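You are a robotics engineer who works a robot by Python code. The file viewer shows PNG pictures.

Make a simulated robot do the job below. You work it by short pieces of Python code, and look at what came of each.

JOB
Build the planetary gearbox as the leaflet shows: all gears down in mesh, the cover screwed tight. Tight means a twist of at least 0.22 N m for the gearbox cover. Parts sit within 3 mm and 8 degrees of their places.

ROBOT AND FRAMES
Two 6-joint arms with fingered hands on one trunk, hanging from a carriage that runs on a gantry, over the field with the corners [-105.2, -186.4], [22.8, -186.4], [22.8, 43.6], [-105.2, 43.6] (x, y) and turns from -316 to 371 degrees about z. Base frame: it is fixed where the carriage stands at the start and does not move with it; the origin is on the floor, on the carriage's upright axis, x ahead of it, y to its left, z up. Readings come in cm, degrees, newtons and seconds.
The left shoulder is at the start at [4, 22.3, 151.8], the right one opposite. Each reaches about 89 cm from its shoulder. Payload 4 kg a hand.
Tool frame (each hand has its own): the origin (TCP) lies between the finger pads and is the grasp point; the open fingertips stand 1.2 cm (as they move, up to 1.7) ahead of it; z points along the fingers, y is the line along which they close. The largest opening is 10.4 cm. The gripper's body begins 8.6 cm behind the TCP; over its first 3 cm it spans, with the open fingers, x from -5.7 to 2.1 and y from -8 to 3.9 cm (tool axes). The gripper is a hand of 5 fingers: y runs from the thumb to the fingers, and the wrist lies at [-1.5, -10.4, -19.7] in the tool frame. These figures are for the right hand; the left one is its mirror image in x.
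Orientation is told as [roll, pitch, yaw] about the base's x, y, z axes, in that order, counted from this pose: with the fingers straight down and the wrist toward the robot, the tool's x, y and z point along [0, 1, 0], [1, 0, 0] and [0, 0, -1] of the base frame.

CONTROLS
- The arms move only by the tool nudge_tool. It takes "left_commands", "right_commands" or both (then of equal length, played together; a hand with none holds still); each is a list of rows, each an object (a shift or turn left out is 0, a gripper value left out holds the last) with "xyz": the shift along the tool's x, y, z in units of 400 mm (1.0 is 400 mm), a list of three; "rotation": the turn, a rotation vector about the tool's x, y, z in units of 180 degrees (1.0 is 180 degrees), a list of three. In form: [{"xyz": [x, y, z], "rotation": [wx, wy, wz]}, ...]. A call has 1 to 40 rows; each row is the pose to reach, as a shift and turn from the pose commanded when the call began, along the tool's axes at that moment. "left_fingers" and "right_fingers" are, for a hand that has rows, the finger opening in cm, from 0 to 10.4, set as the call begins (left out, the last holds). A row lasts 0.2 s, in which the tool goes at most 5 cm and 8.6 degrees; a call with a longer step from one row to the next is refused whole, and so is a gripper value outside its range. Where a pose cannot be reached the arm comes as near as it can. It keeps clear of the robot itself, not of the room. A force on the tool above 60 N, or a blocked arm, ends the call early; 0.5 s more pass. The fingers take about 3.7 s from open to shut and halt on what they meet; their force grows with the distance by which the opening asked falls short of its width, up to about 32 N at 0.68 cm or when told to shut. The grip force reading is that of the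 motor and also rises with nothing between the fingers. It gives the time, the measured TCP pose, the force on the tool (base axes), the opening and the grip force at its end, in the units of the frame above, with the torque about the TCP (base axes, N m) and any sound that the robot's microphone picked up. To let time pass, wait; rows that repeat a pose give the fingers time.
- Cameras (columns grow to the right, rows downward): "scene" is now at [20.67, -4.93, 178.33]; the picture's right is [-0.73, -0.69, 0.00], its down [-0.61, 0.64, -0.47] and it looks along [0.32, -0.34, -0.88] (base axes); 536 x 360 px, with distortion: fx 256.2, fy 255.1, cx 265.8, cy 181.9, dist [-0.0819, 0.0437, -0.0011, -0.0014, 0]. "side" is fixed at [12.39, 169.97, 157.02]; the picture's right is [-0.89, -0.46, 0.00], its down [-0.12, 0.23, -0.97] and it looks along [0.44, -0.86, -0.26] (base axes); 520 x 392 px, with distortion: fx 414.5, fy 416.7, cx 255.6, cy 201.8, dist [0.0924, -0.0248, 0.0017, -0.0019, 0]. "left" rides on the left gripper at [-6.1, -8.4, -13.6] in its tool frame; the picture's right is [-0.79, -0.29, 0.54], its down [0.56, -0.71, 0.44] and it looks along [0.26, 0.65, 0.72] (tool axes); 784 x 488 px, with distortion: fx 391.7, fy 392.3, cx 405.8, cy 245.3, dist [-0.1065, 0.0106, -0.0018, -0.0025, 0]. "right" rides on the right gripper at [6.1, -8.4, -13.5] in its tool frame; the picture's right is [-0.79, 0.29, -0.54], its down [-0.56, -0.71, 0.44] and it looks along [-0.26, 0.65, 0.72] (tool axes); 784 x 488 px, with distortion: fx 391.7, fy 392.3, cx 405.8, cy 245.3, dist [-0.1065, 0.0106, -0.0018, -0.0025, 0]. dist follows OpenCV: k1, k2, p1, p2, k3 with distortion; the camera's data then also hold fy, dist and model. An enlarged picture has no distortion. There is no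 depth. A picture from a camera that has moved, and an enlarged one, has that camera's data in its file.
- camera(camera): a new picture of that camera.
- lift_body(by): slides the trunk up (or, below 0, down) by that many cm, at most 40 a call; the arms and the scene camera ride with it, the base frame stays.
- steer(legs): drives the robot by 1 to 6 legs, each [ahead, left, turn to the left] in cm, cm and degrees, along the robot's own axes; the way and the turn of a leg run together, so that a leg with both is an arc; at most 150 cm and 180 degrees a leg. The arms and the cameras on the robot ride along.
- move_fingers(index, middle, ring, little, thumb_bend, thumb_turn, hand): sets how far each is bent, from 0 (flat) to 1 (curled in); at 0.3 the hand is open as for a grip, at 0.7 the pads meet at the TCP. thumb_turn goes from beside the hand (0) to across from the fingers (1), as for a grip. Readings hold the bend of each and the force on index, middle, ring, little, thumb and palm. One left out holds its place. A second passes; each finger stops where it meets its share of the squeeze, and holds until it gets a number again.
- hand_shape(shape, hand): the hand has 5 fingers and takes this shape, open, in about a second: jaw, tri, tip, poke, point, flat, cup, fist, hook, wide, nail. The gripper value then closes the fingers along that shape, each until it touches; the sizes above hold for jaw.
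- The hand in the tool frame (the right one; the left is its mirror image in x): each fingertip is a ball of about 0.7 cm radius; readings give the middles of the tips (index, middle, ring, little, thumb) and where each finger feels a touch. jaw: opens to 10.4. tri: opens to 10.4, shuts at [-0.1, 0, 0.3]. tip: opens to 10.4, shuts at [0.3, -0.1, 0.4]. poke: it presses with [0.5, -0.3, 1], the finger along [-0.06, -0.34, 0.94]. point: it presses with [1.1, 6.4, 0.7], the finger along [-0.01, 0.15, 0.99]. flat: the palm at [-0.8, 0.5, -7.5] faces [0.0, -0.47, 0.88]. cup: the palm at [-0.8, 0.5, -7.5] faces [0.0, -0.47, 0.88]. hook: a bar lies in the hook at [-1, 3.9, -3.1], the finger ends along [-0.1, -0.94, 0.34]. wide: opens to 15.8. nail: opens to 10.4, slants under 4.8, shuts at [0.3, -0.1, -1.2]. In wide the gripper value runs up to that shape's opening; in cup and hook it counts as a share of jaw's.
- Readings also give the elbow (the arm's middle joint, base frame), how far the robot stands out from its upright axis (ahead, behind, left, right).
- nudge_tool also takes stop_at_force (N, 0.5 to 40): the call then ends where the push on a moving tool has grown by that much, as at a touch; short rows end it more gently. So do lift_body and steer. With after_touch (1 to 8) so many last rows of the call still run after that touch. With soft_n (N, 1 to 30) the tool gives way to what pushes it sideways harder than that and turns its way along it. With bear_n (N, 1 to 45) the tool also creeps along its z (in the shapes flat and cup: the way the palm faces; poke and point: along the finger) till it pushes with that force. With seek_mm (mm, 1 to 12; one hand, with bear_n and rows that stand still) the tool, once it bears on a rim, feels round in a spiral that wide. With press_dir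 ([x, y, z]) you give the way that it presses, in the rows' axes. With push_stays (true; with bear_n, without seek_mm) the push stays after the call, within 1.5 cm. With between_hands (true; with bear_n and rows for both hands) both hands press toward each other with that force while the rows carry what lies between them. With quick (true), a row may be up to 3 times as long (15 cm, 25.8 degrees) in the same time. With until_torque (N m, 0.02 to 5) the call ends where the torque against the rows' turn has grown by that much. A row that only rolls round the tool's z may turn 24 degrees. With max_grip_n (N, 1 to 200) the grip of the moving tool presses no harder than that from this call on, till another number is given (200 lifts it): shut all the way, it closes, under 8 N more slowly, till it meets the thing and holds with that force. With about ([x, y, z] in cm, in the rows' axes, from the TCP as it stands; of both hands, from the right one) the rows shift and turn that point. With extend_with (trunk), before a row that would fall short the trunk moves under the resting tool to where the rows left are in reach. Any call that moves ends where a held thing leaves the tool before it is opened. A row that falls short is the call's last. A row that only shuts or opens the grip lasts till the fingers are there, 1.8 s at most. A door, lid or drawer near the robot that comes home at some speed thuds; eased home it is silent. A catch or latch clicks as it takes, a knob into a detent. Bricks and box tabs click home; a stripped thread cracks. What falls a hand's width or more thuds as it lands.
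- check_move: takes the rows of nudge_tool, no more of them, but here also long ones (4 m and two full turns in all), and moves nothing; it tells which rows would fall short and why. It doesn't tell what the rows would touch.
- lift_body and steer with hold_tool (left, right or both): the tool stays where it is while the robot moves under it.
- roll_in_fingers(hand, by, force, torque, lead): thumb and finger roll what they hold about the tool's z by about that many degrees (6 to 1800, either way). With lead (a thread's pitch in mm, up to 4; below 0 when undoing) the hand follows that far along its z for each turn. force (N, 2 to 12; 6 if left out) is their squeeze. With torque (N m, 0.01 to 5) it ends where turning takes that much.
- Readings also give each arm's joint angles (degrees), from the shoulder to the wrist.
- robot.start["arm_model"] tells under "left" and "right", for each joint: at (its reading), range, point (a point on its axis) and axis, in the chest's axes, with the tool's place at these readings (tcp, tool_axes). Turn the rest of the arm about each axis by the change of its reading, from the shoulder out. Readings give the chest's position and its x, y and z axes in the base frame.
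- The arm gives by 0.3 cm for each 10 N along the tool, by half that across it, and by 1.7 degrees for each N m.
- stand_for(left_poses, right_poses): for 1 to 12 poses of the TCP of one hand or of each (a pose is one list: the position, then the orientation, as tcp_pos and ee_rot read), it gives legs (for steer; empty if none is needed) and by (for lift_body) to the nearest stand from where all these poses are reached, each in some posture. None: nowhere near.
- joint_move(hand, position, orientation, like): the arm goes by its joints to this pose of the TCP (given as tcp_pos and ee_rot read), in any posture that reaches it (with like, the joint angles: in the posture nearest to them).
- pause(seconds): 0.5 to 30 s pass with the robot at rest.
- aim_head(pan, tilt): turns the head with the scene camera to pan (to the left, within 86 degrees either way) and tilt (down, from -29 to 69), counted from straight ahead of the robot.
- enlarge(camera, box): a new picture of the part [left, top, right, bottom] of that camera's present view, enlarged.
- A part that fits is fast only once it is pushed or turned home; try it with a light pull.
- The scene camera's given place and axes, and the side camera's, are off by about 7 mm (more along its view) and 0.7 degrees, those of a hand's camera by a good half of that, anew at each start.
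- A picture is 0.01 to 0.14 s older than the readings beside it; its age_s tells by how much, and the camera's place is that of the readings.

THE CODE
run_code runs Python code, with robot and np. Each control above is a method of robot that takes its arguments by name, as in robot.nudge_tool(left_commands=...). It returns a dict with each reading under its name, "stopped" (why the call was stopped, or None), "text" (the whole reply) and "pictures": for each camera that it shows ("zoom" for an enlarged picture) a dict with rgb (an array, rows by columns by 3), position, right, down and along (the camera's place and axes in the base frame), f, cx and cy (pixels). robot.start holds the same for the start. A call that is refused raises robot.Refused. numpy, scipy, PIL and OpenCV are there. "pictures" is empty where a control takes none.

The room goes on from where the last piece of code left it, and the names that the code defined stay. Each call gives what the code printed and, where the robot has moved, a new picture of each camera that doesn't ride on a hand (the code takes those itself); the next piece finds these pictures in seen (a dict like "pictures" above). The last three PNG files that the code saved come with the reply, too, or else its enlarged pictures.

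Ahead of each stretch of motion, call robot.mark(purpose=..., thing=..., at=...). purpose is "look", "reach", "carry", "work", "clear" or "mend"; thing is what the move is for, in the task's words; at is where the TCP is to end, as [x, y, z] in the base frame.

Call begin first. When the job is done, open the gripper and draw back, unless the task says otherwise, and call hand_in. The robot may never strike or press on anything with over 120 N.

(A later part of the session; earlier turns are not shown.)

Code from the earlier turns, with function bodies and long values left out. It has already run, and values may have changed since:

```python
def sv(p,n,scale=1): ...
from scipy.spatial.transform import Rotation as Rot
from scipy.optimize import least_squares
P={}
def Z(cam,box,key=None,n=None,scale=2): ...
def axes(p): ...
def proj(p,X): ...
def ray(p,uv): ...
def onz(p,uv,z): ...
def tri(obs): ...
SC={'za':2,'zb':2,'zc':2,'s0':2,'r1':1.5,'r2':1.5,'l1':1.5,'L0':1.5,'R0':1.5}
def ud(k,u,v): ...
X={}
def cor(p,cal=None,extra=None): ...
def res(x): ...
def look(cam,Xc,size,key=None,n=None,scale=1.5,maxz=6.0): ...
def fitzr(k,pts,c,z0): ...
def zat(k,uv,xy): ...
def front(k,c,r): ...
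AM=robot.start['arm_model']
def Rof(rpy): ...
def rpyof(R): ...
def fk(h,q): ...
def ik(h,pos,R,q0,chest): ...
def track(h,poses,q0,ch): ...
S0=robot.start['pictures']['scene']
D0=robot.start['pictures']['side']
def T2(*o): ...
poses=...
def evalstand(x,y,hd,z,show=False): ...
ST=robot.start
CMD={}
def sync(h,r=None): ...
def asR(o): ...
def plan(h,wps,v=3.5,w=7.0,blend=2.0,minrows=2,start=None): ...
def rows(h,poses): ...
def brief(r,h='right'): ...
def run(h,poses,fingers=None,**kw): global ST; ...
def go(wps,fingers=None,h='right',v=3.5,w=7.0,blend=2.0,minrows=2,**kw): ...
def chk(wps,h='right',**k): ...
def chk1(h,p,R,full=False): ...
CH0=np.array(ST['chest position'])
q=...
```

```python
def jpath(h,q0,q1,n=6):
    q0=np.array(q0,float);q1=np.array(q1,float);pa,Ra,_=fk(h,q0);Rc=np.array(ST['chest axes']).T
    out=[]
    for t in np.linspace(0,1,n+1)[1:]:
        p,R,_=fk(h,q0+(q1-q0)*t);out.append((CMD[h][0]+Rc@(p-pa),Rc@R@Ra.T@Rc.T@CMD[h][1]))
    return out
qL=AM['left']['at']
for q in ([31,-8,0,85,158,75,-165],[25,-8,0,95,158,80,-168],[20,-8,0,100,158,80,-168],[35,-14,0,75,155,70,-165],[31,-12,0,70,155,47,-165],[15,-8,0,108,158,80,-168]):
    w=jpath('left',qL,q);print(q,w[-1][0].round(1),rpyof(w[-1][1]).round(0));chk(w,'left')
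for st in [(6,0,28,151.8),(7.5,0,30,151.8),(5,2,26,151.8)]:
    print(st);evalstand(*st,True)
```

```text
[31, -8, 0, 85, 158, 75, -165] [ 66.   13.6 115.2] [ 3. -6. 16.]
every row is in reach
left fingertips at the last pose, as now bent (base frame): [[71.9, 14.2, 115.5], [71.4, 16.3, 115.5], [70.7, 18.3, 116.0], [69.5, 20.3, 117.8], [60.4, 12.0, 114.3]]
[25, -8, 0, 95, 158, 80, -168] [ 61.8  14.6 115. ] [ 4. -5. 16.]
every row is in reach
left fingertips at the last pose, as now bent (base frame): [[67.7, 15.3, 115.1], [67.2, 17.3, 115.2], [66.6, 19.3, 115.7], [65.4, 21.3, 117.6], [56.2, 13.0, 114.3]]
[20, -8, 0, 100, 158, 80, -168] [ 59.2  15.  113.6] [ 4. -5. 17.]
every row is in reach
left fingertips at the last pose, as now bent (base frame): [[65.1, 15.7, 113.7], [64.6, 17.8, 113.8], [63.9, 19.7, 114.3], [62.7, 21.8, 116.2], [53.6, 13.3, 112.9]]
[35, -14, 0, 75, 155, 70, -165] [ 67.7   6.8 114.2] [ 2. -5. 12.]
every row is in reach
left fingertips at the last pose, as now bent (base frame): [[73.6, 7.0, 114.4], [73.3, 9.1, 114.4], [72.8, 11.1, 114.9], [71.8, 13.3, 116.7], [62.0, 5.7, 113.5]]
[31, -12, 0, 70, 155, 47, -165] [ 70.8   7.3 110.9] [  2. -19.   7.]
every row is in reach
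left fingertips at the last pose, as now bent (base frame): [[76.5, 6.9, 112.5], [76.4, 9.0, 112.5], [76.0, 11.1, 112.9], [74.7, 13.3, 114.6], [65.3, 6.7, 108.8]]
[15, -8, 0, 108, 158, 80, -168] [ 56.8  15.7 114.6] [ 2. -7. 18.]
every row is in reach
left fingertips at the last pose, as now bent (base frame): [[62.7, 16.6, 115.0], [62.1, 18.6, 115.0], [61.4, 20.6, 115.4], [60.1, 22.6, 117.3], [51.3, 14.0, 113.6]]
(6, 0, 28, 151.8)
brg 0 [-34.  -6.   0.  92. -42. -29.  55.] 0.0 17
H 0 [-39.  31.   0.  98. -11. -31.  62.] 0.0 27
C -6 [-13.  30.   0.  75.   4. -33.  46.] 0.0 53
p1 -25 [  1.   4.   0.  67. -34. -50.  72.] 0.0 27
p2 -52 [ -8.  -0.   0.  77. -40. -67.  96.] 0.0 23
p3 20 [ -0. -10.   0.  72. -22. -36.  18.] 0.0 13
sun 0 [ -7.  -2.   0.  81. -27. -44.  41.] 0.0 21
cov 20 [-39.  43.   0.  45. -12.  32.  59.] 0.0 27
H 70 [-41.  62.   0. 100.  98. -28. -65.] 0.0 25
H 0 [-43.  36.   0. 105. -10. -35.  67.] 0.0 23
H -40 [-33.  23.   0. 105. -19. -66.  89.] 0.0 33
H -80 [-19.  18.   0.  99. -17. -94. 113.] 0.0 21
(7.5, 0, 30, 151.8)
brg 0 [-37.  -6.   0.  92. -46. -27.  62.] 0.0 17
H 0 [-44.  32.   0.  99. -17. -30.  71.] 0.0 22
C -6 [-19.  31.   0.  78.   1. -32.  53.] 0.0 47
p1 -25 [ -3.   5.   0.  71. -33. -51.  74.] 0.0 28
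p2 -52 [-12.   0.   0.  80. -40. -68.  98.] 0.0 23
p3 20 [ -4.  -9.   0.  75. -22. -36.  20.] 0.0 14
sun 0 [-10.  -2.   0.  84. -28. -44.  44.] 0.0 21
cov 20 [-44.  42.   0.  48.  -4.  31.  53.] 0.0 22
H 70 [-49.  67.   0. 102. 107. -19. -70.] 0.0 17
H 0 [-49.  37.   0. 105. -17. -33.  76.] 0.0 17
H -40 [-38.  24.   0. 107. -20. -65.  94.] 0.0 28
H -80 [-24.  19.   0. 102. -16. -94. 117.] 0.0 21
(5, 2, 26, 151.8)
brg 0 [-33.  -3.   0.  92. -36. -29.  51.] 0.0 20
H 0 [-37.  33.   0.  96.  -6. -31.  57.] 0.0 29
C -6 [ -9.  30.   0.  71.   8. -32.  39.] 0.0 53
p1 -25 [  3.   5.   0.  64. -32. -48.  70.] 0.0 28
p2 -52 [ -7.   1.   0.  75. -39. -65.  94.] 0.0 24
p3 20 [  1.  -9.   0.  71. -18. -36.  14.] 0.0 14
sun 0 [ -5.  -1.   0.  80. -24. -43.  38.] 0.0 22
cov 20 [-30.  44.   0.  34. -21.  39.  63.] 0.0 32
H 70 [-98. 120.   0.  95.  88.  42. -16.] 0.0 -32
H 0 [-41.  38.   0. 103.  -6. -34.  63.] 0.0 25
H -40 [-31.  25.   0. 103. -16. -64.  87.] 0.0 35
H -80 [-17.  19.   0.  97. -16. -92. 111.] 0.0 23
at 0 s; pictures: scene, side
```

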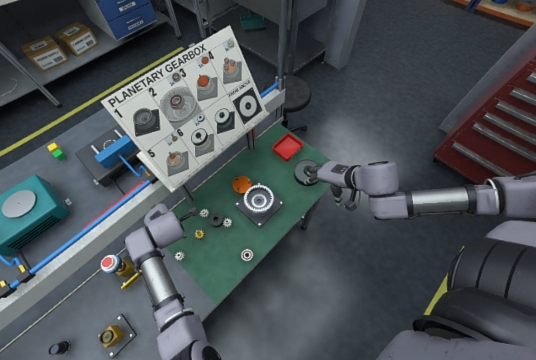

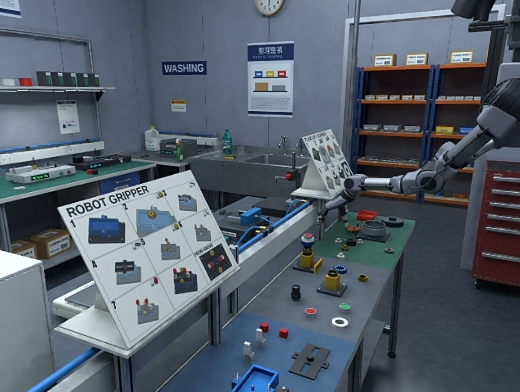

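```python
poses[7]=('cov',[45.4,-54,88],0);poses[5]=('p3',[56.8,3.8,87],30)
for st in [(0,4,24,144),(1,3,25,142),(2,6,22,142),(0,0,27,142)]:
    print(st);evalstand(*st,True)
for q in ([32,-8,0,100,158,90,-168],):
    w=jpath('left',qL,q);print(q,[a.round(1) for a,b in w],rpyof(w[-1][1]).round(0));chk(w,'left')
```

```text
(0, 4, 24, 144)
brg 0 [-31.   1.   0. 109. -19. -46.  35.] 0.0 24
H 0 [-38.  49.   0. 105.   6. -38.  61.] 0.0 28
C -6 [ -4.  37.   0.  78.  18. -43.  33.] 0.0 60
p1 -25 [  9.   8.   0.  73. -23. -59.  57.] 0.0 31
p2 -52 [ -2.   5.   0.  85. -32. -76.  83.] 0.0 28
p3 30 [  6.  -4.   0.  84.   0. -53.  -7.] 0.0 19
sun 0 [  1.   3.   0.  90. -14. -57.  29.] 0.0 26
cov 0 [-49.  59.   0.  68.  18.   7.  60.] 0.0 17
H 70 [-35.  77.   0.  96. 116. -34. -70.] 0.0 31
H 0 [-45.  60.   0. 110.   3. -37.  75.] 0.0 21
H -40 [-27.  38.   0. 111.  -3. -75.  85.] 0.0 33
H -80 [ -10.   27.    0.  102.   -9. -102.  105.] 0.0 13
(1, 3, 25, 142)
brg 0 [-33.  -1.   0. 114. -20. -48.  33.] 0.0 22
H 0 [-45.  56.   0. 110.   0. -38.  75.] 0.0 21
C -6 [ -9.  40.   0.  85.  17. -46.  39.] 0.0 57
p1 -25 [  6.   8.   0.  80. -22. -64.  57.] 0.0 31
p2 -52 [ -4.   4.   0.  91. -32. -80.  81.] 0.0 27
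p3 30 [  4.  -5.   0.  90.  -1. -57.  -6.] 0.0 18
sun 0 [ -1.   2.   0.  95. -15. -61.  29.] 0.0 25
cov 0 [-55.  63.   0.  72.  35.   8.  50.] 2.11 11
H 70 [ -57.  103.    0.   91.  181.  -25. -116.] 0.04 -17
H 0 [-59.  77.   0. 112. -12. -36. 108.] 0.58 7
H -40 [-31.  42.   0. 117.  -2. -78.  90.] 0.0 27
H -80 [ -12.   29.    0.  108.   -7. -107.  107.] 0.0 8
(2, 6, 22, 142)
brg 0 [-34.   2.   0. 115. -17. -47.  32.] 0.0 25
H 0 [-45.  58.   0. 108.   2. -34.  73.] 0.0 21
C -6 [ -7.  40.   0.  84.  20. -45.  34.] 0.0 59
p1 -25 [  6.   8.   0.  81. -21. -62.  54.] 0.0 31
p2 -52 [ -5.   5.   0.  92. -31. -78.  79.] 0.0 28
p3 30 [  3.  -5.   0.  92.   1. -58. -10.] 0.0 18
sun 0 [ -2.   2.   0.  97. -13. -61.  26.] 0.0 25
cov 0 [-55.  64.   0.  72.  35.   8.  49.] 0.61 11
H 70 [-64.  91.   0.  89.   3.  28.  47.] 0.0 2
H 0 [-59.  77.   0. 109. -12. -32. 107.] 0.74 7
H -40 [-32.  45.   0. 116.  -0. -75.  90.] 0.0 28
H -80 [ -13.   30.    0.  108.   -6. -105.  105.] 0.0 10
(0, 0, 27, 142)
brg 0 [-31.  -5.   0. 113. -24. -49.  34.] 0.0 18
H 0 [-42.  52.   0. 112.   1. -43.  71.] 0.0 24
C -6 [ -9.  38.   0.  86.  14. -48.  42.] 0.0 57
p1 -25 [  8.   7.   0.  78. -24. -64.  59.] 0.0 30
p2 -52 [ -2.   3.   0.  89. -34. -81.  83.] 0.0 26
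p3 30 [  7.  -6.   0.  86.  -4. -56.  -3.] 0.0 17
sun 0 [  1.   0.   0.  93. -18. -61.  31.] 0.0 23
cov 0 [-53.  61.   0.  71.  21.   6.  63.] 3.26 13
H 70 [ -56.  103.    0.   93.  183.  -21. -116.] 0.0 -19
H 0 [-53.  69.   0. 115.  -5. -41.  95.] 0.0 13
H -40 [-27.  37.   0. 117.  -5. -82.  87.] 0.0 27
H -80 [ -10.   26.    0.  107.  -10. -109.  107.] 0.0 6
[32, -8, 0, 100, 158, 90, -168] [array([ 64.2,   1. , 102.2]), array([ 65.4,   4.4, 106.5]), array([ 65.8,   7.5, 110.8]), array([ 65.6,  10.3, 115.2]), array([ 64.6,  12.7, 119.4]), array([ 62.9,  14.8, 123.5])] [ 1. -6. 19.]
every row is in reach
left fingertips at the last pose, as now bent (base frame): [[68.8, 15.8, 123.8], [68.2, 17.8, 123.8], [67.5, 19.8, 124.2], [66.1, 21.8, 126.0], [57.5, 13.0, 122.6]]
at 0 s; pictures: scene, side
```

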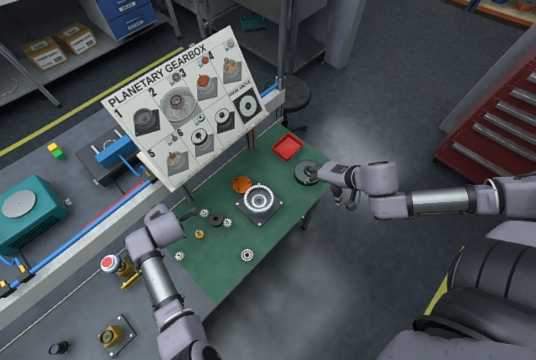

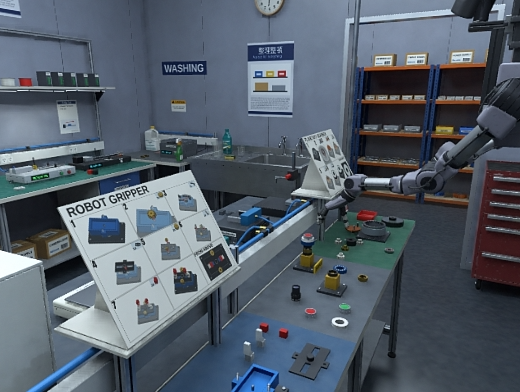

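```python
poses[7]=('cov',[45.4,-54,88],-40)
for st in [(2,10,12,145),(0,10,12,143),(2,12,8,143),(3,9,16,148)]:
    print(st);evalstand(*st,True)
```

```text
(2, 10, 12, 145)
brg 0 [-27.   2.   0. 107.  -9. -44.  18.] 0.0 25
H 0 [-20.  40.   0. 100.  22. -43.  27.] 0.0 44
C -6 [ 12.  28.   0.  66.  22. -44.  10.] 0.0 51
p1 -25 [ 14.   2.   0.  66. -24. -52.  47.] 0.0 25
p2 -52 [  2.   1.   0.  79. -35. -68.  74.] 0.0 24
p3 30 [  8.  -8.   0.  80.   4. -53. -21.] 0.0 15
sun 0 [  4.  -2.   0.  85. -11. -54.  15.] 0.0 21
cov -40 [-22.  49.   0.  69.  18. -30.  64.] 0.0 44
H 70 [ -5.  53.   0.  86.  89. -67. -71.] 0.0 48
H 0 [-23.  45.   0. 105.  22. -45.  33.] 0.0 39
H -40 [-14.  29.   0. 103.  -5. -70.  65.] 0.0 41
H -80 [ -0.  19.   0.  93. -18. -94.  91.] 0.0 21
(0, 10, 12, 143)
brg 0 [-24.   3.   0. 109.  -7. -49.  17.] 0.0 26
H 0 [-17.  41.   0. 100.  24. -46.  26.] 0.0 44
C -6 [ 15.  28.   0.  65.  22. -46.   9.] 0.0 51
p1 -25 [ 17.   3.   0.  66. -23. -54.  46.] 0.0 26
p2 -52 [  5.   1.   0.  79. -34. -70.  72.] 0.0 24
p3 30 [ 11.  -8.   0.  80.   4. -56. -20.] 0.0 15
sun 0 [  8.  -2.   0.  85. -10. -57.  15.] 0.0 21
cov -40 [-20.  51.   0.  70.  21. -33.  62.] 0.0 46
H 70 [ -1.  53.   0.  85.  88. -70. -70.] 0.0 45
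H 0 [-20.  47.   0. 105.  25. -48.  32.] 0.0 39
H -40 [-10.  30.   0. 103.  -3. -73.  63.] 0.0 41
H -80 [  3.  20.   0.  92. -17. -96.  89.] 0.0 19
(2, 12, 8, 143)
brg 0 [-25.   3.   0. 110.  -4. -49.  12.] 0.0 26
H 0 [-15.  40.   0. 100.  27. -48.  20.] 0.0 44
C -6 [ 17.  26.   0.  64.  22. -47.   4.] 0.0 49
p1 -25 [ 16.   1.   0.  67. -23. -53.  42.] 0.0 24
p2 -52 [  5.  -0.   0.  80. -34. -68.  68.] 0.0 23
p3 30 [ 10. -10.   0.  82.   5. -58. -25.] 0.0 13
sun 0 [  7.  -4.   0.  87. -10. -57.  10.] 0.0 19
cov -40 [-14.  49.   0.  68.  23. -34.  52.] 0.0 52
H 70 [  3.  49.   0.  83.  84. -76. -72.] 0.0 39
H 0 [-17.  44.   0. 105.  28. -49.  25.] 0.0 39
H -40 [ -9.  28.   0. 103.  -3. -72.  58.] 0.0 41
H -80 [  4.  18.   0.  92. -19. -94.  85.] 0.0 21
(3, 9, 16, 148)
brg 0 [-30.   3.   0. 101. -14. -37.  27.] 0.0 26
H 0 [-27.  40.   0.  97.  16. -36.  35.] 0.0 39
C -6 [  6.  30.   0.  66.  21. -38.  15.] 0.0 53
p1 -25 [ 10.   5.   0.  65. -25. -48.  54.] 0.0 28
p2 -52 [ -1.   3.   0.  77. -35. -65.  81.] 0.0 26
p3 30 [  5.  -6.   0.  78.   4. -48. -17.] 0.0 17
sun 0 [  1.  -0.   0.  83. -13. -49.  21.] 0.0 23
cov -40 [-27.  47.   0.  64.  11. -23.  74.] 0.0 39
H 70 [-14.  56.   0.  86.  94. -57. -74.] 0.0 52
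H 0 [-30.  45.   0. 103.  16. -37.  41.] 0.0 36
H -40 [-21.  31.   0. 102.  -7. -65.  73.] 0.0 42
H -80 [ -7.  21.   0.  93. -15. -91.  98.] 0.0 24
at 0 s; pictures: none, as the robot has not moved
```

```python
w=jpath('left',qL,[28,-8,0,104,158,90,-168]);print([a.round(1) for a,b in w])
t=robot.check_move(left_commands=rows('left',plan('left',w,v=4.2)))['text'];print(t)
if 'short' not in t:
    robot.mark(purpose='clear',thing='left hand away from the gears',at=w[-1][0].round(1).tolist())
    go(w,h='left',v=4.2)
    if not ST['stopped']:
        robot.mark(purpose='reach',thing='bearing',at=[39.6,-13.2,86.1])
        ST=robot.steer(legs=[[2.2,10.9,13]]);print(ST['text'])
        if not ST['stopped']:
            ST=robot.lift_body(by=-7);print(ST['text'])
```

```text
[array([ 63.9,   1.1, 102. ]), array([ 64.8,   4.5, 106. ]), array([ 64.9,   7.7, 110.1]), array([ 64.3,  10.6, 114.3]), array([ 63. ,  13.1, 118.3]), array([ 61. ,  15.2, 122.1])]
every row is in reach
left fingertips at the last pose, as now bent (base frame): [[66.9, 16.1, 122.4], [66.3, 18.2, 122.4], [65.5, 20.1, 122.8], [64.2, 22.1, 124.6], [55.5, 13.3, 121.2]]
t 2.4 stop None | pos [61.0, 15.11, 121.97] rot [0.8, -6.5, 19.7] F [0.2, 0.0, 0.0] T [0.01, 0.01, -0.01] gap 10.36 grip 0.0 ff [0.0, 0.0, 0.0, 0.0, 0.0, 0.0]
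  > left joints allow a turn about the tool's z of: [0.0, -20.0]
   cmd [ 61.01  15.15 122.1 ] [ 1.  -6.3 19.7]
time_s: 3.9
left_tcp_pos: [56.69, 39.46, 121.88]
left_ee_rot: [1.1, -6.6, 33.1]
left_wrist_force: [0.3, -0.2, 0.0]
left_torque: [0.01, 0.02, 0.03]
left_finger_gap: 10.36
left_grasp_force: 0.1
left_shape: jaw
left_bend: [0.3, 0.3, 0.3, 0.3, 0.3, 0.98]
left_finger forces: [0.1, 0.0, 0.0, 0.1, 0.0, 0.1]
left_fingertips: [[-1.1, 5.8, 0.32], [1.11, 5.93, 0.4], [3.04, 5.95, 0.0], [5.46, 5.47, -1.89], [0.04, -5.89, 0.15]]
left_joint angles: [27.7, -8.5, 0.0, 104.1, 157.5, 89.6, -168.0]
left_elbow: [19.02, 32.86, 123.14]
right_tcp_pos: [41.61, -21.61, 107.41]
right_ee_rot: [0.0, 0.0, 13.4]
right_wrist_force: [0.3, 0.6, -0.1]
right_torque: [0.03, -0.01, -0.04]
right_finger_gap: 10.37
right_grasp_force: 0.1
right_shape: jaw
right_bend: [0.3, 0.3, 0.3, 0.3, 0.3, 0.98]
right_finger forces: [0.1, 0.0, 0.1, 0.0, 0.0, 0.1]
right_fingertips: [[1.16, 5.83, 0.3], [-1.06, 5.93, 0.43], [-3.17, 5.93, -0.01], [-5.54, 5.53, -1.79], [0.02, -5.9, 0.33]]
right_joint angles: [-49.1, 64.4, 0.0, 125.6, 5.8, -37.4, 59.7]
right_elbow: [8.2, -42.44, 139.84]
trunk travel left (down, up): [-69.1, 10.9]
robot x, y, heading: [0.94, 11.08, 13.4]
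stands out: [67.9, 12.6, 28.6, 61.4]
chest position: [0.85, 10.82, 151.72]
chest axes: [[0.973, 0.2307, 0.0], [-0.2307, 0.973, 0.0002], [0.0, -0.0002, 1.0]]
head pan, tilt: [-46.5, 62.2]
time_s: 5.3
left_tcp_pos: [56.73, 39.56, 114.99]
left_ee_rot: [1.1, -6.6, 33.2]
left_wrist_force: [-0.3, -0.6, 1.0]
left_torque: [0.01, 0.0, 0.01]
left_finger_gap: 10.36
left_grasp_force: 0.0
left_shape: jaw
left_bend: [0.3, 0.3, 0.3, 0.3, 0.3, 0.98]
left_finger forces: [0.1, 0.0, 0.0, 0.1, 0.0, 0.0]
left_fingertips: [[-1.1, 5.8, 0.32], [1.11, 5.93, 0.4], [3.04, 5.95, 0.0], [5.46, 5.47, -1.89], [0.04, -5.89, 0.15]]
left_joint angles: [27.7, -8.6, 0.0, 104.2, 157.4, 89.6, -168.0]
left_elbow: [18.8, 32.86, 116.12]
right_tcp_pos: [41.77, -21.56, 100.4]
right_ee_rot: [0.0, 0.0, 13.4]
right_wrist_force: [0.5, 0.1, -0.1]
right_torque: [-0.01, 0.02, -0.03]
right_finger_gap: 10.37
right_grasp_force: 0.0
right_shape: jaw
right_bend: [0.3, 0.3, 0.3, 0.3, 0.3, 0.98]
right_finger forces: [0.0, 0.0, 0.0, 0.0, 0.0, 0.0]
right_fingertips: [[1.16, 5.83, 0.3], [-1.06, 5.93, 0.43], [-3.17, 5.93, -0.01], [-5.54, 5.53, -1.79], [0.02, -5.9, 0.33]]
right_joint angles: [-49.2, 64.4, 0.0, 125.6, 5.7, -37.4, 59.9]
right_elbow: [8.24, -42.34, 132.73]
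trunk travel left (down, up): [-62.1, 17.9]
robot x, y, heading: [0.74, 10.58, 13.3]
stands out: [67.9, 12.6, 28.6, 61.4]
chest position: [0.92, 10.83, 144.81]
chest axes: [[0.9729, 0.2311, -0.0001], [-0.2311, 0.9729, 0.0002], [0.0001, -0.0002, 1.0]]
head pan, tilt: [-46.5, 62.2]
at 5 s; pictures: scene, side
```

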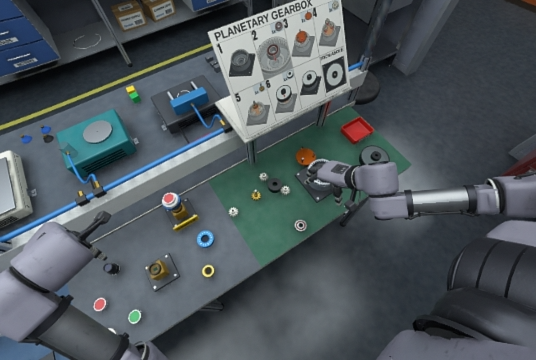

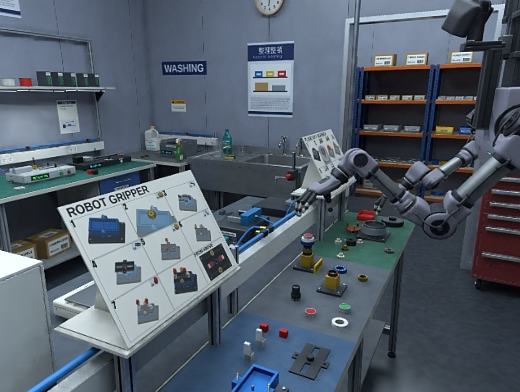

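```python
ST=robot.hand_shape(shape='tri',hand='right');brief(ST);print(ST['right_fingertips'],ST['right_bend'])
sync('left');sync('right')
def full(cam,key,n=None,scale=1.5):
    p=robot.camera(camera=cam)['pictures'][cam];p['cam']=cam;P[key]=p;SC[key]=scale
    if n: sv(p,n,scale)
    return p
p=full('right','R1','a');print(p['position'],axes(p))
look('scene',[54,-7,86],25,'zf','b',2);look('scene',[50,-38,88],25,'zg','c',2)
```

```text
t 6.2 stop None | pos [41.8, -21.61, 100.4] rot [0.0, 0.0, 13.3] F [-0.7, 0.0, 0.3] T [-0.03, 0.01, 0.01] gap 10.37 grip 0.0 ff [0.0, 0.1, 0.0, 0.0, 0.0, 0.1]
[[1.16, 5.83, 0.3], [-1.06, 5.93, 0.43], [-2.61, -0.69, -5.31], [-4.23, -1.07, -5.78], [0.02, -5.9, 0.33]] [0.3, 0.3, 0.93, 0.93, 0.3, 0.98]
[ 32.15 -17.37 113.87] [[ 0.46191342 -0.70122686  0.54306251]
 [-0.55952826 -0.7054705  -0.43501668]
 [ 0.68815996 -0.10291878 -0.71822253]]
at 6 s; pictures: scene, side, a.png, b.png, c.png
```

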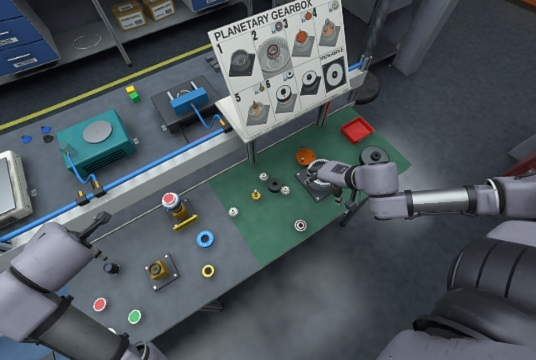

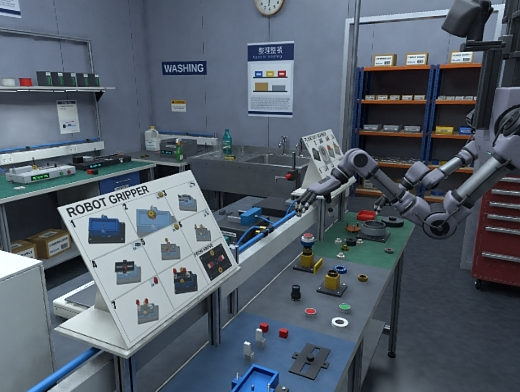

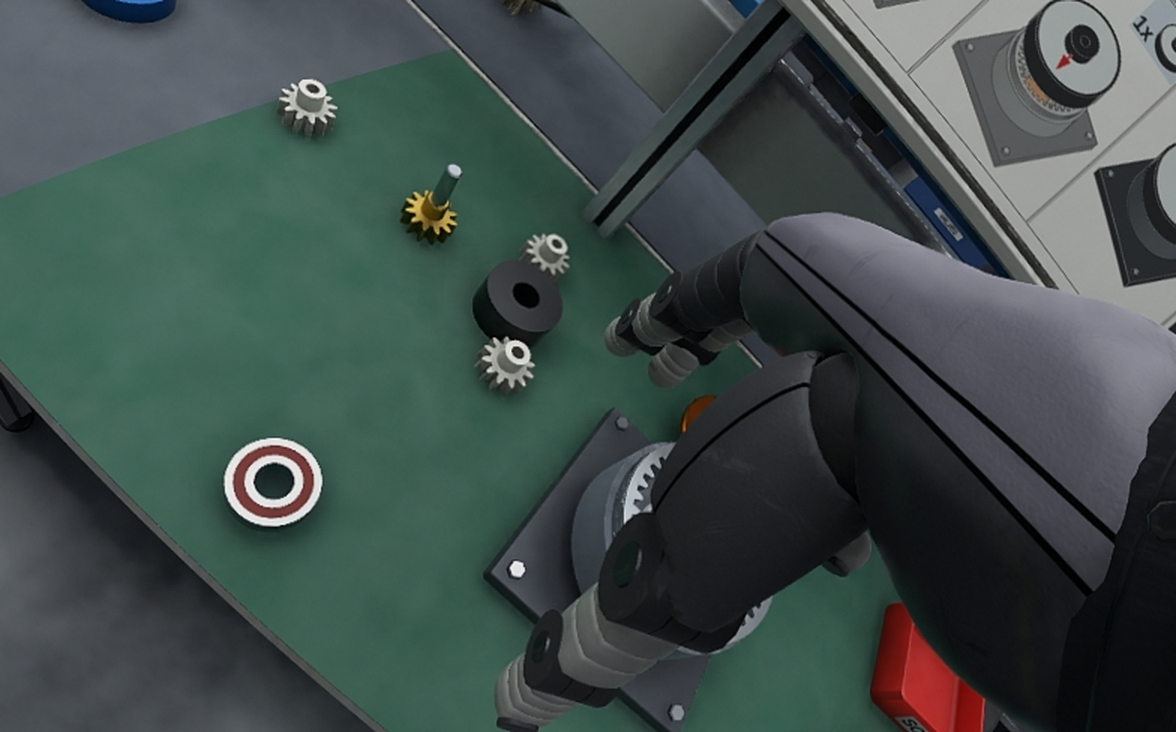

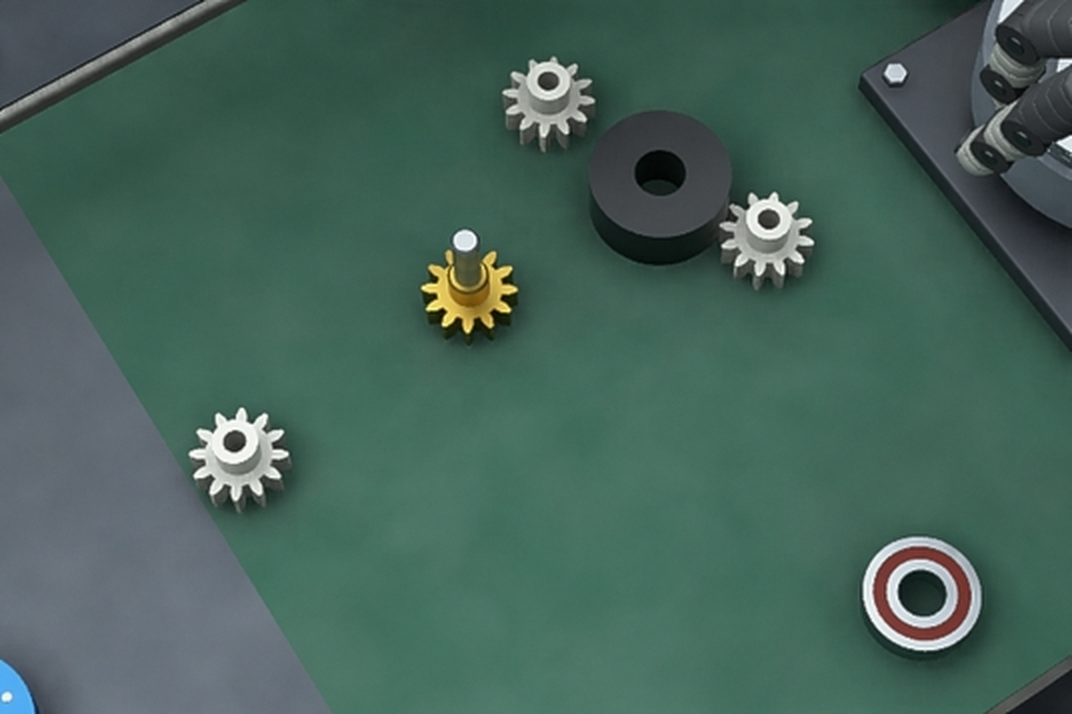

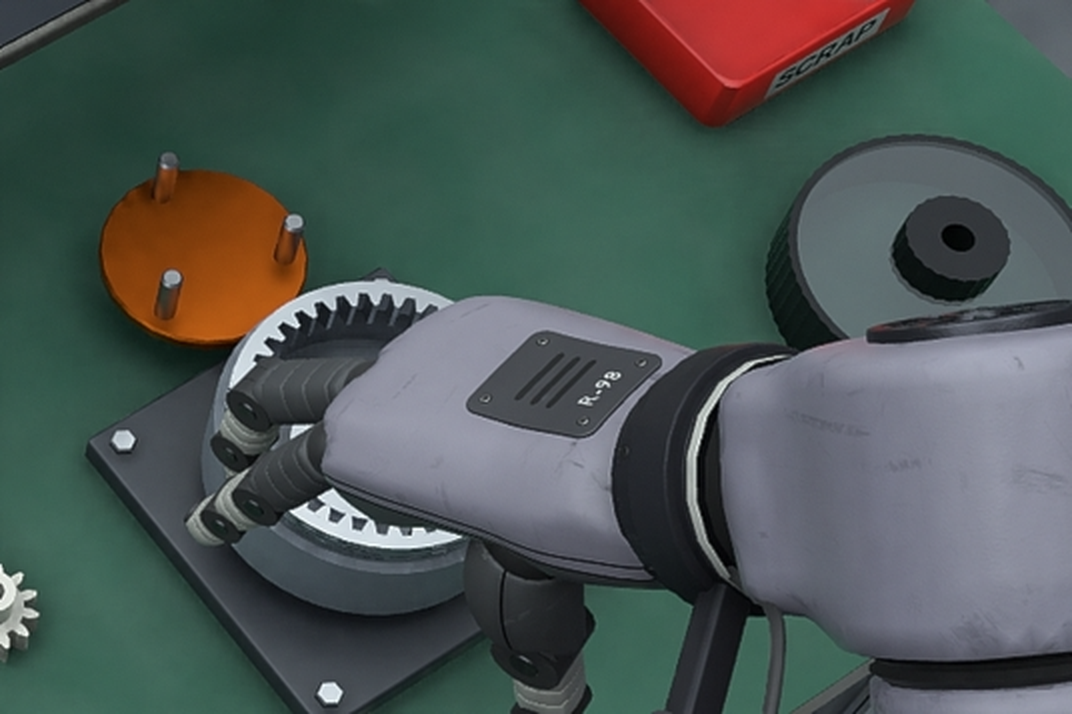

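```python
from scipy.ndimage import map_coordinates, gaussian_filter
def edges(p,pts,nrm,W=6,sig=0.8):
    """sub-pixel strongest colour edge along normals"""
    if '_g' not in p: p['_g']=gaussian_filter(p['rgb'].astype(float),(sig,sig,0))
    g=p['_g'];s=np.arange(-W,W+.01,.25)
    S=pts[:,None,:]+s[None,:,None]*nrm[:,None,:]
    V=np.stack([map_coordinates(g[...,c],[S[...,1],S[...,0]],order=1,mode='nearest') for c in range(3)],-1)
    D=np.linalg.norm(V[:,4:]-V[:,:-4],axis=-1);D=gaussian_filter(D,(0,1.5));ss=s[2:-2]
    i=D.argmax(1);ok=(i>0)&(i<len(ss)-1);i=np.clip(i,1,len(ss)-2);k=np.arange(len(i))
    a,b,c=D[k,i-1],D[k,i],D[k,i+1];off=ss[i]+.25*np.clip(.5*(a-c)/(a-2*b+c-1e-9),-1,1)
    H,Wd=g.shape[:2];ok&=(b>3)&(pts[:,0]>2)&(pts[:,0]<Wd-3)&(pts[:,1]>2)&(pts[:,1]<H-3)
    return pts+off[:,None]*nrm,ok,b
def circ(c,r,n=72,a0=0,a1=360):
    t=np.radians(np.linspace(a0,a1,n,endpoint=False));return np.array(c)+r*np.c_[np.cos(t),np.sin(t),0*t],np.c_[-np.sin(t),np.cos(t),0*t]
def pn(q,Xs,Ts):
    u=proj(q,Xs);d=proj(q,Xs+.001*Ts)-u;d/=np.linalg.norm(d,axis=1)[:,None];return u,np.c_[d[:,1],-d[:,0]]
def coarse(p,u,n,S=25):
    if '_gx' not in p:
        g=gaussian_filter(p['rgb'].astype(float),(1.3,1.3,0));p['_gy'],p['_gx']=np.gradient(g,axis=(0,1))
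    H,W=p['rgb'].shape[:2];best=(-1,0,0);dx=np.arange(-S,S+1)
    for dy in dx:
        x=np.clip(np.round(u[None,:,0]+dx[:,None]).astype(int),0,W-1);y=np.clip(np.round(u[None,:,1]+dy+0*dx[:,None]).astype(int),0,H-1)
        v=np.linalg.norm(p['_gx'][y,x]*n[None,:,0,None]+p['_gy'][y,x]*n[None,:,1,None],axis=-1)
        sc=np.sqrt(np.minimum(v,25)).sum(1);j=sc.argmax()
        if sc[j]>best[0]: best=(sc[j],dx[j],dy)
    return np.array(best[1:],float)
def fitcirc(key,c,rs,S=25):
    p=P[key];q=cor(p);c=np.array(c,float);rs=np.array(rs,float)
    def model(x): 
        a=[circ([x[0],x[1],c[2]],r) for r in x[2:]];return np.vstack([b[0] for b in a]),np.vstack([b[1] for b in a])
    x=np.r_[c[:2],rs];u,n=pn(q,*model(x));d=coarse(p,u,n,S);x[:2]=onz(q,proj(q,c)[0]+d,c[2])[:2]
    for W in(3.5,2.5,2):
        u,n=pn(q,*model(x));e,ok,_=edges(p,u,n,W)
        s=least_squares(lambda x:((proj(q,model(x)[0])-e)*n).sum(1)[ok],x,loss='cauchy',f_scale=.3);x=s.x
    cc=np.r_[x[:2],c[2]];return cc,x[2:],proj(q,cc)[0],np.median(abs(s.fun))
RAD={'brgTop':[.85,1.21,1.67,2.0],'p1Top':[.42,.8],'p2Top':[.42,.8],'p3Top':[.42,.8],'ringTop':[.9,2.5],'sunTop':[.42],'pinA':[.3],'pinB':[.3],'pinC':[.3],'cover':[.55,1.9]}
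for k in ['brgTop','p1Top','p2Top','p3Top','sunTop','ringTop']: look('right',X[k],5,'R1'+k)
MEAS=[]
for k,ks in {'brgTop':['zb','zf','r5','R1brgTop'],'p1Top':['zb','zf','r2','l3','R1p1Top'],'p2Top':['zb','zf','r6','R1p2Top'],'p3Top':['zb','zf','R1p3Top'],'ringTop':['zb','zf','r2','l1','R1ringTop'],'sunTop':['zb','zf','r2','l2','R1sunTop'],'pinA':['za','zg','r4'],'pinB':['za','zg','r4'],'pinC':['r4'],'cover':['zg']}.items():
    for key in ks:
        cc,rs,uv,e=fitcirc(key,X[k],RAD[k],25 if key.startswith('R1') else 8);print(k,key,cc.round(2),rs.round(3),round(e,2));MEAS.append((k,key,uv))
```

```text
brgTop zb [ 39.61 -13.16  86.  ] [0.831 1.21  1.668 2.013] 0.05
brgTop zf [ 39.5 -13.2  86. ] [0.826 1.211 1.662 2.009] 0.04
brgTop r5 [ 39.59 -13.19  86.  ] [0.848 1.209 1.682 2.011] 0.09
brgTop R1brgTop [ 39.58 -13.28  86.  ] [0.843 1.202 1.672 1.999] 0.07
p1Top zb [ 62.82 -13.05  87.25] [0.399 0.806] 0.06
p1Top zf [ 62.67 -13.1   87.25] [0.395 0.81 ] 0.07
p1Top r2 [ 62.77 -13.07  87.25] [0.407 0.807] 0.05
p1Top l3 [ 62.8  -13.04  87.25] [0.414 0.803] 0.08
p1Top R1p1Top [ 62.62 -13.19  87.25] [0.411 0.799] 0.07
p2Top zb [ 53.63 -16.59  87.22] [0.398 0.805] 0.05
p2Top zf [ 53.5  -16.63  87.22] [0.395 0.81 ] 0.06
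p2Top r6 [ 53.61 -16.64  87.22] [0.415 0.807] 0.07
p2Top R1p2Top [ 53.54 -16.71  87.22] [0.413 0.8  ] 0.06
p3Top zb [56.8   3.8  87.27] [0.402 0.805] 0.06
p3Top zf [56.66  3.73 87.27] [0.397 0.809] 0.08
p3Top R1p3Top [56.65  3.59 87.27] [0.412 0.801] 0.06
ringTop zb [ 57.35 -14.37  87.24] [0.934 2.606] 0.07
ringTop zf [ 57.2  -14.41  87.24] [0.93  2.599] 0.07
ringTop r2 [ 57.32 -14.39  87.24] [0.939 2.606] 0.07
ringTop l1 [ 57.36 -14.36  87.24] [0.943 2.602] 0.07
ringTop R1ringTop [ 57.21 -14.5   87.24] [0.939 2.585] 0.12
sunTop zb [57.76 -6.35 89.98] [0.404] 0.03
sunTop zf [57.62 -6.43 89.98] [0.405] 0.06
sunTop r2 [57.8  -6.28 89.98] [0.401] 0.07
sunTop l2 [57.73 -6.33 89.98] [0.404] 0.09
sunTop R1sunTop [57.68 -6.48 89.98] [0.4] 0.06
pinA za [ 59.5  -28.52  89.57] [0.298] 0.05
pinA zg [ 59.37 -28.55  89.57] [0.302] 0.08
pinA r4 [ 59.6  -28.5   89.57] [0.302] 0.05
pinB za [ 58.98 -33.7   89.56] [0.3] 0.03
pinB zg [ 58.85 -33.72  89.56] [0.304] 0.06
pinB r4 [ 59.08 -33.7   89.56] [0.302] 0.07
pinC r4 [ 63.54 -31.58  89.59] [0.282] 0.16
cover zg [ 45.17 -53.84  88.92] [0.593 1.861] 0.07
at 6 s; pictures: 102_zoom.png, 104_zoom.png, 106_zoom.png
```

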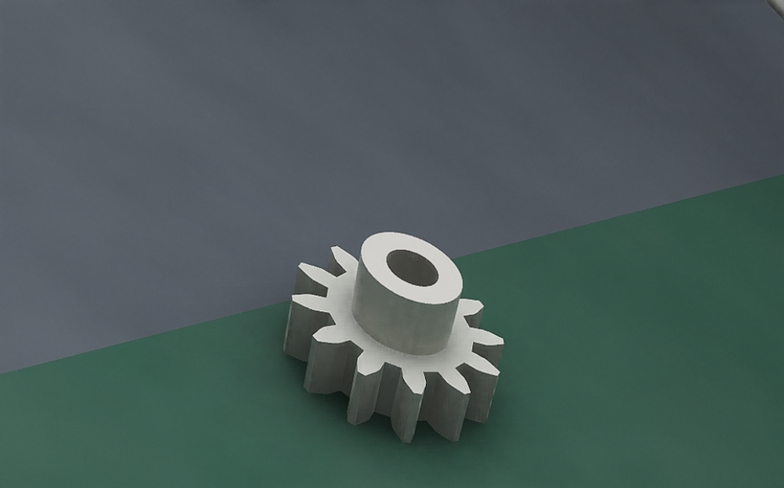

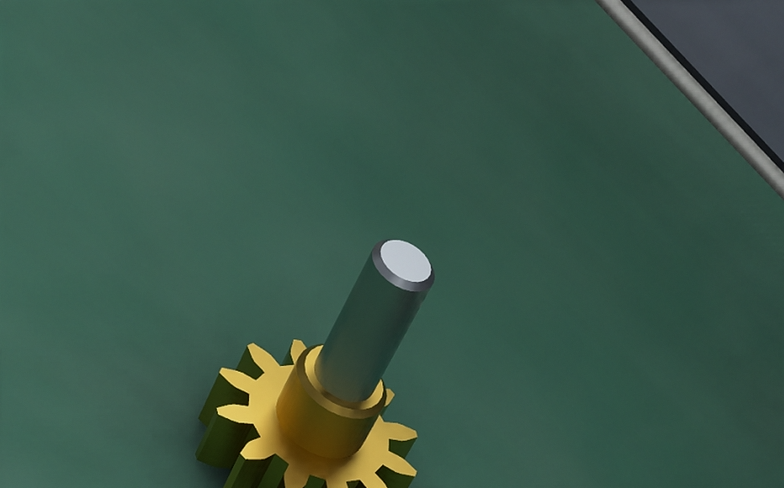

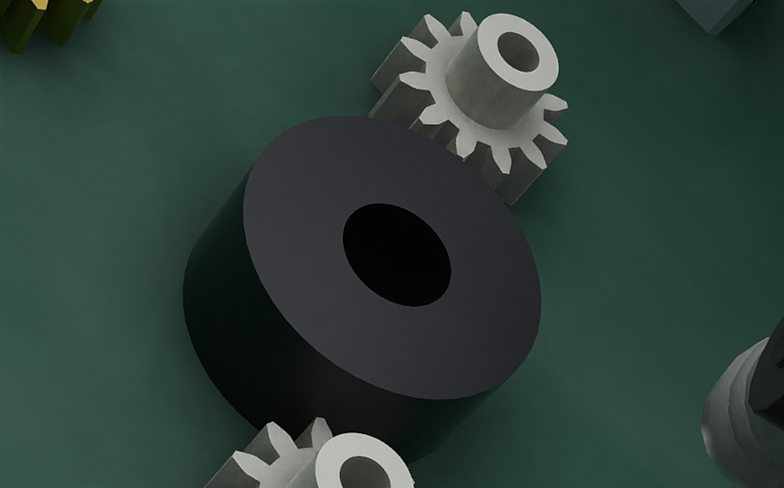

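```python
for k in['R0','r1','r2','r3','r4','R1','R1brgTop']: print(k,P[k]['position'],P[k]['along'],P[k]['f'],P[k]['cx'],P[k]['cy'])
robot.mark(purpose='reach',thing='bearing',at=[39.6,-13.2,85.5])
go([([39.6,-13.25,92],13.3),([39.6,-13.25,88.0],13.3)],fingers=5.4,blend=3)
print(ST['right_fingertips'],ST['right_joint angles'],ST['chest position'])
p=full('right','R2','a');print(p['position'])
look('right',X['brgTop'],8,'R2b','b');print(fitcirc('R2b',X['brgTop'],RAD['brgTop']))
look('side',[39.6,-13.2,90],5,'s4','c',2)
```

```text
R0 [ 23.82 -34.76 120.93] [ 0.6468 -0.2561 -0.7184] 391.7 405.8 245.3
r1 [ 23.82 -34.76 120.93] [ 0.6468 -0.2561 -0.7184] 953.4 728.6 373.6
r2 [ 23.82 -34.76 120.93] [ 0.6468 -0.2561 -0.7184] 808.7 1018.9 603.6
r3 [ 23.82 -34.76 120.93] [ 0.6468 -0.2561 -0.7184] 1707.1 965.6 589.7
r4 [ 23.82 -34.76 120.93] [ 0.6468 -0.2561 -0.7184] 2251.8 864.9 910.4
R1 [ 32.15 -17.37 113.87] [ 0.6881 -0.1029 -0.7182] 391.7 405.8 245.3
R1brgTop [ 32.15 -17.37 113.87] [ 0.6881 -0.1029 -0.7182] 2057.2 1631.1 -170.7
t 8.8 stop None | pos [39.68, -13.21, 88.03] rot [0.0, 0.0, 13.4] F [0.0, -0.7, -0.6] T [0.01, -0.02, 0.01] gap 5.4 grip 0.1 ff [0.0, 0.1, 0.0, 0.0, 0.0, 0.1]
  > right joints allow a turn about the tool's z of: [140.0, -130.0]
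   cmd [ 39.6  -13.25  88.  ] [ 0.   0.  13.3]
[[0.92, 3.37, 0.51], [-1.0, 3.37, 0.37], [-2.62, -0.79, -5.59], [-4.14, -1.07, -6.19], [0.04, -3.49, 0.31]] [-28.1, 12.1, 0.0, 112.2, 6.9, -46.8, 6.2] [0.94, 10.81, 144.82]
[ 30.03  -9.03 101.6 ]
(array([ 39.55219549, -13.7240105 ,  85.99521624]), array([0.5977773 , 0.95212042, 1.71007554, 2.0151833 ]), array([416.15974078, 258.53969048]), np.float64(0.0703907619620674))
at 9 s; pictures: scene, side, a.png, b.png, c.png
```

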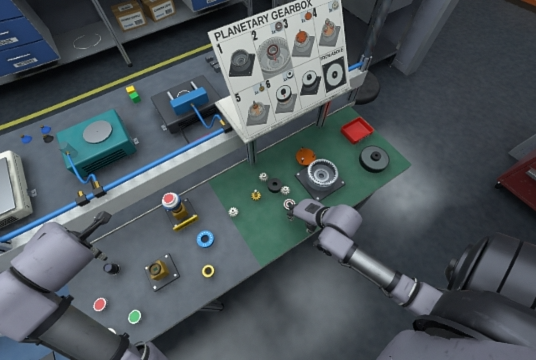

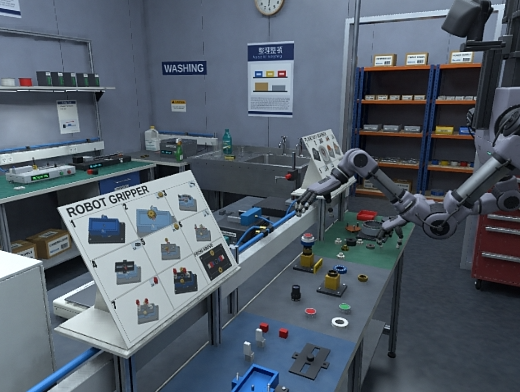

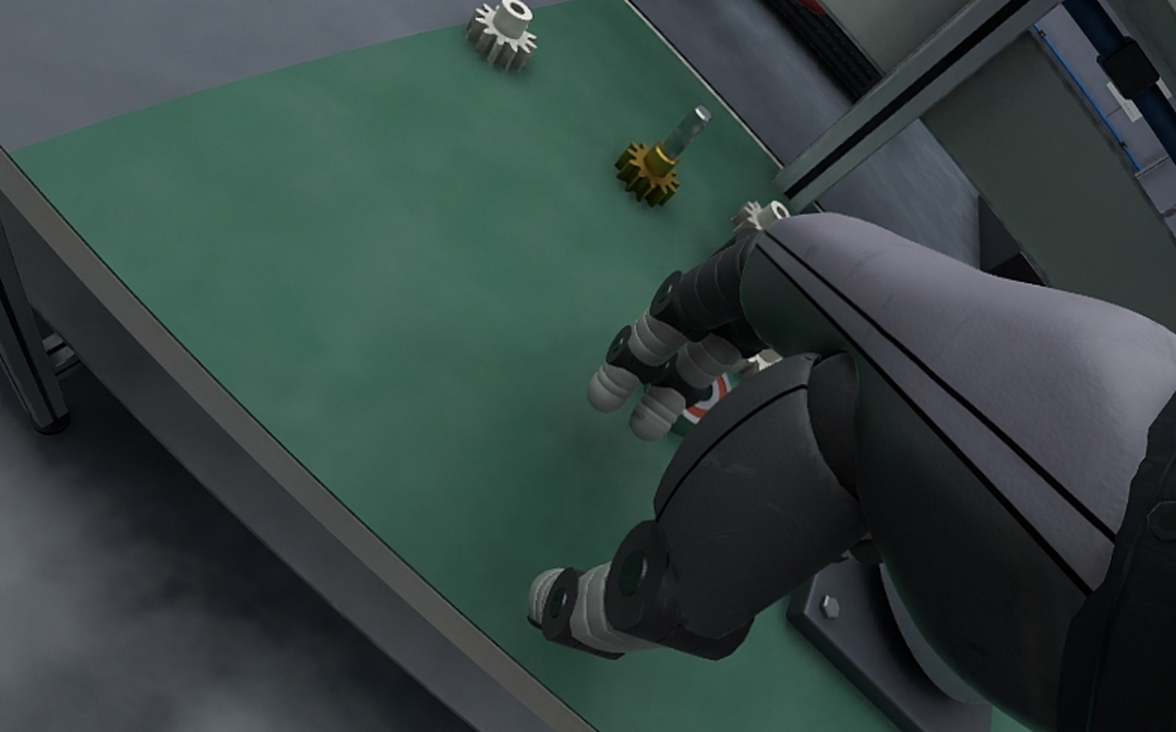

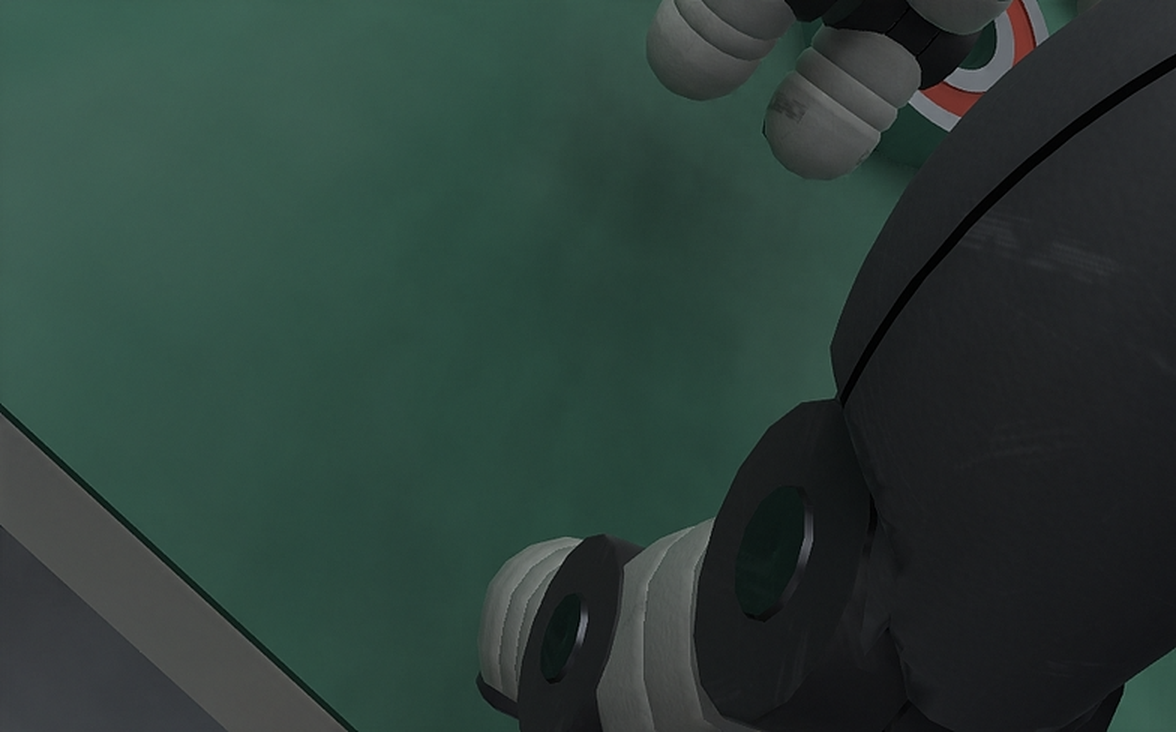

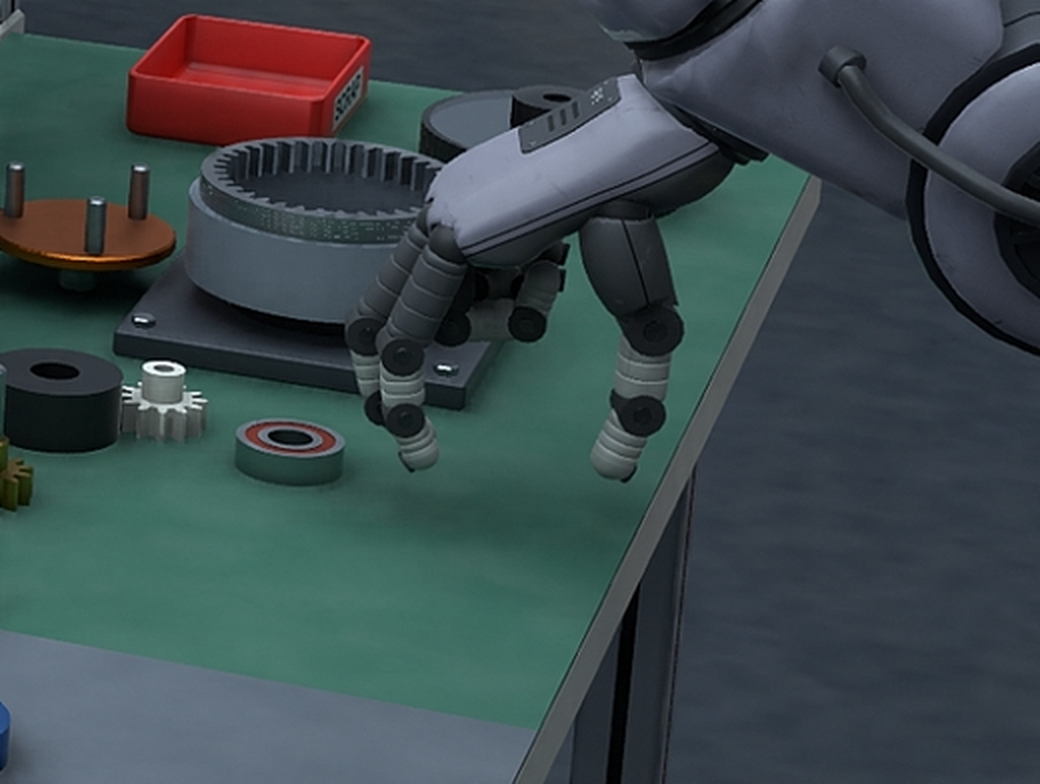

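```python
b=onz(cor(P['s4']),ud('s4',290,437),86.0);print(b)
look('scene',[53,-10,86],25,'zh','a',2);look('scene',[50,-40,88],25,'zi','b',2)
look('right',b,6,'R2b','c')
for k,key in [('p1Top','zh'),('p2Top','zh'),('p3Top','zh'),('sunTop','zh'),('ringTop','zh'),('pinA','zi'),('pinB','zi'),('cover','zi')]:
    print(k,fitcirc(key,X[k],RAD[k],8)[:2])
print(fitcirc('zh',b,RAD['brgTop'],25));print(fitcirc('s4',b,RAD['brgTop'],5))
```

```text
[ 48.21394518 -14.6519958   86.        ]
p1Top (array([ 62.67186647, -13.10318707,  87.25186674]), array([0.39508509, 0.80869475]))
p2Top (array([ 53.50880068, -16.63072981,  87.22271397]), array([0.39841487, 0.80928533]))
p3Top (array([56.66995238,  3.72489611, 87.27256922]), array([0.39772979, 0.80689466]))
sunTop (array([57.63337317, -6.42654154, 89.97505382]), array([0.40517421]))
ringTop (array([ 57.21028688, -14.40607457,  87.24151661]), array([0.93038838, 2.59846161]))
pinA (array([ 59.39021321, -28.54485154,  89.57308477]), array([0.30445488]))
pinB (array([ 58.85887138, -33.71438164,  89.56487829]), array([0.30559685]))
cover (array([ 45.1862835 , -53.83537159,  88.91583094]), array([0.59453581, 1.86353658]))
(array([ 48.10838164, -14.59205381,  86.        ]), array([0.82309051, 1.21151524, 1.662631  , 2.0107932 ]), array([357.3142051 , 198.09765721]), np.float64(0.0669680849432577))
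(array([ 48.22087445, -14.65569345,  86.        ]), array([0.81399762, 1.19162655, 1.67069233, 2.00393879]), array([144.66932866, 218.21902167]), np.float64(0.08279389860086761))
at 9 s; pictures: a.png, b.png, c.png
```

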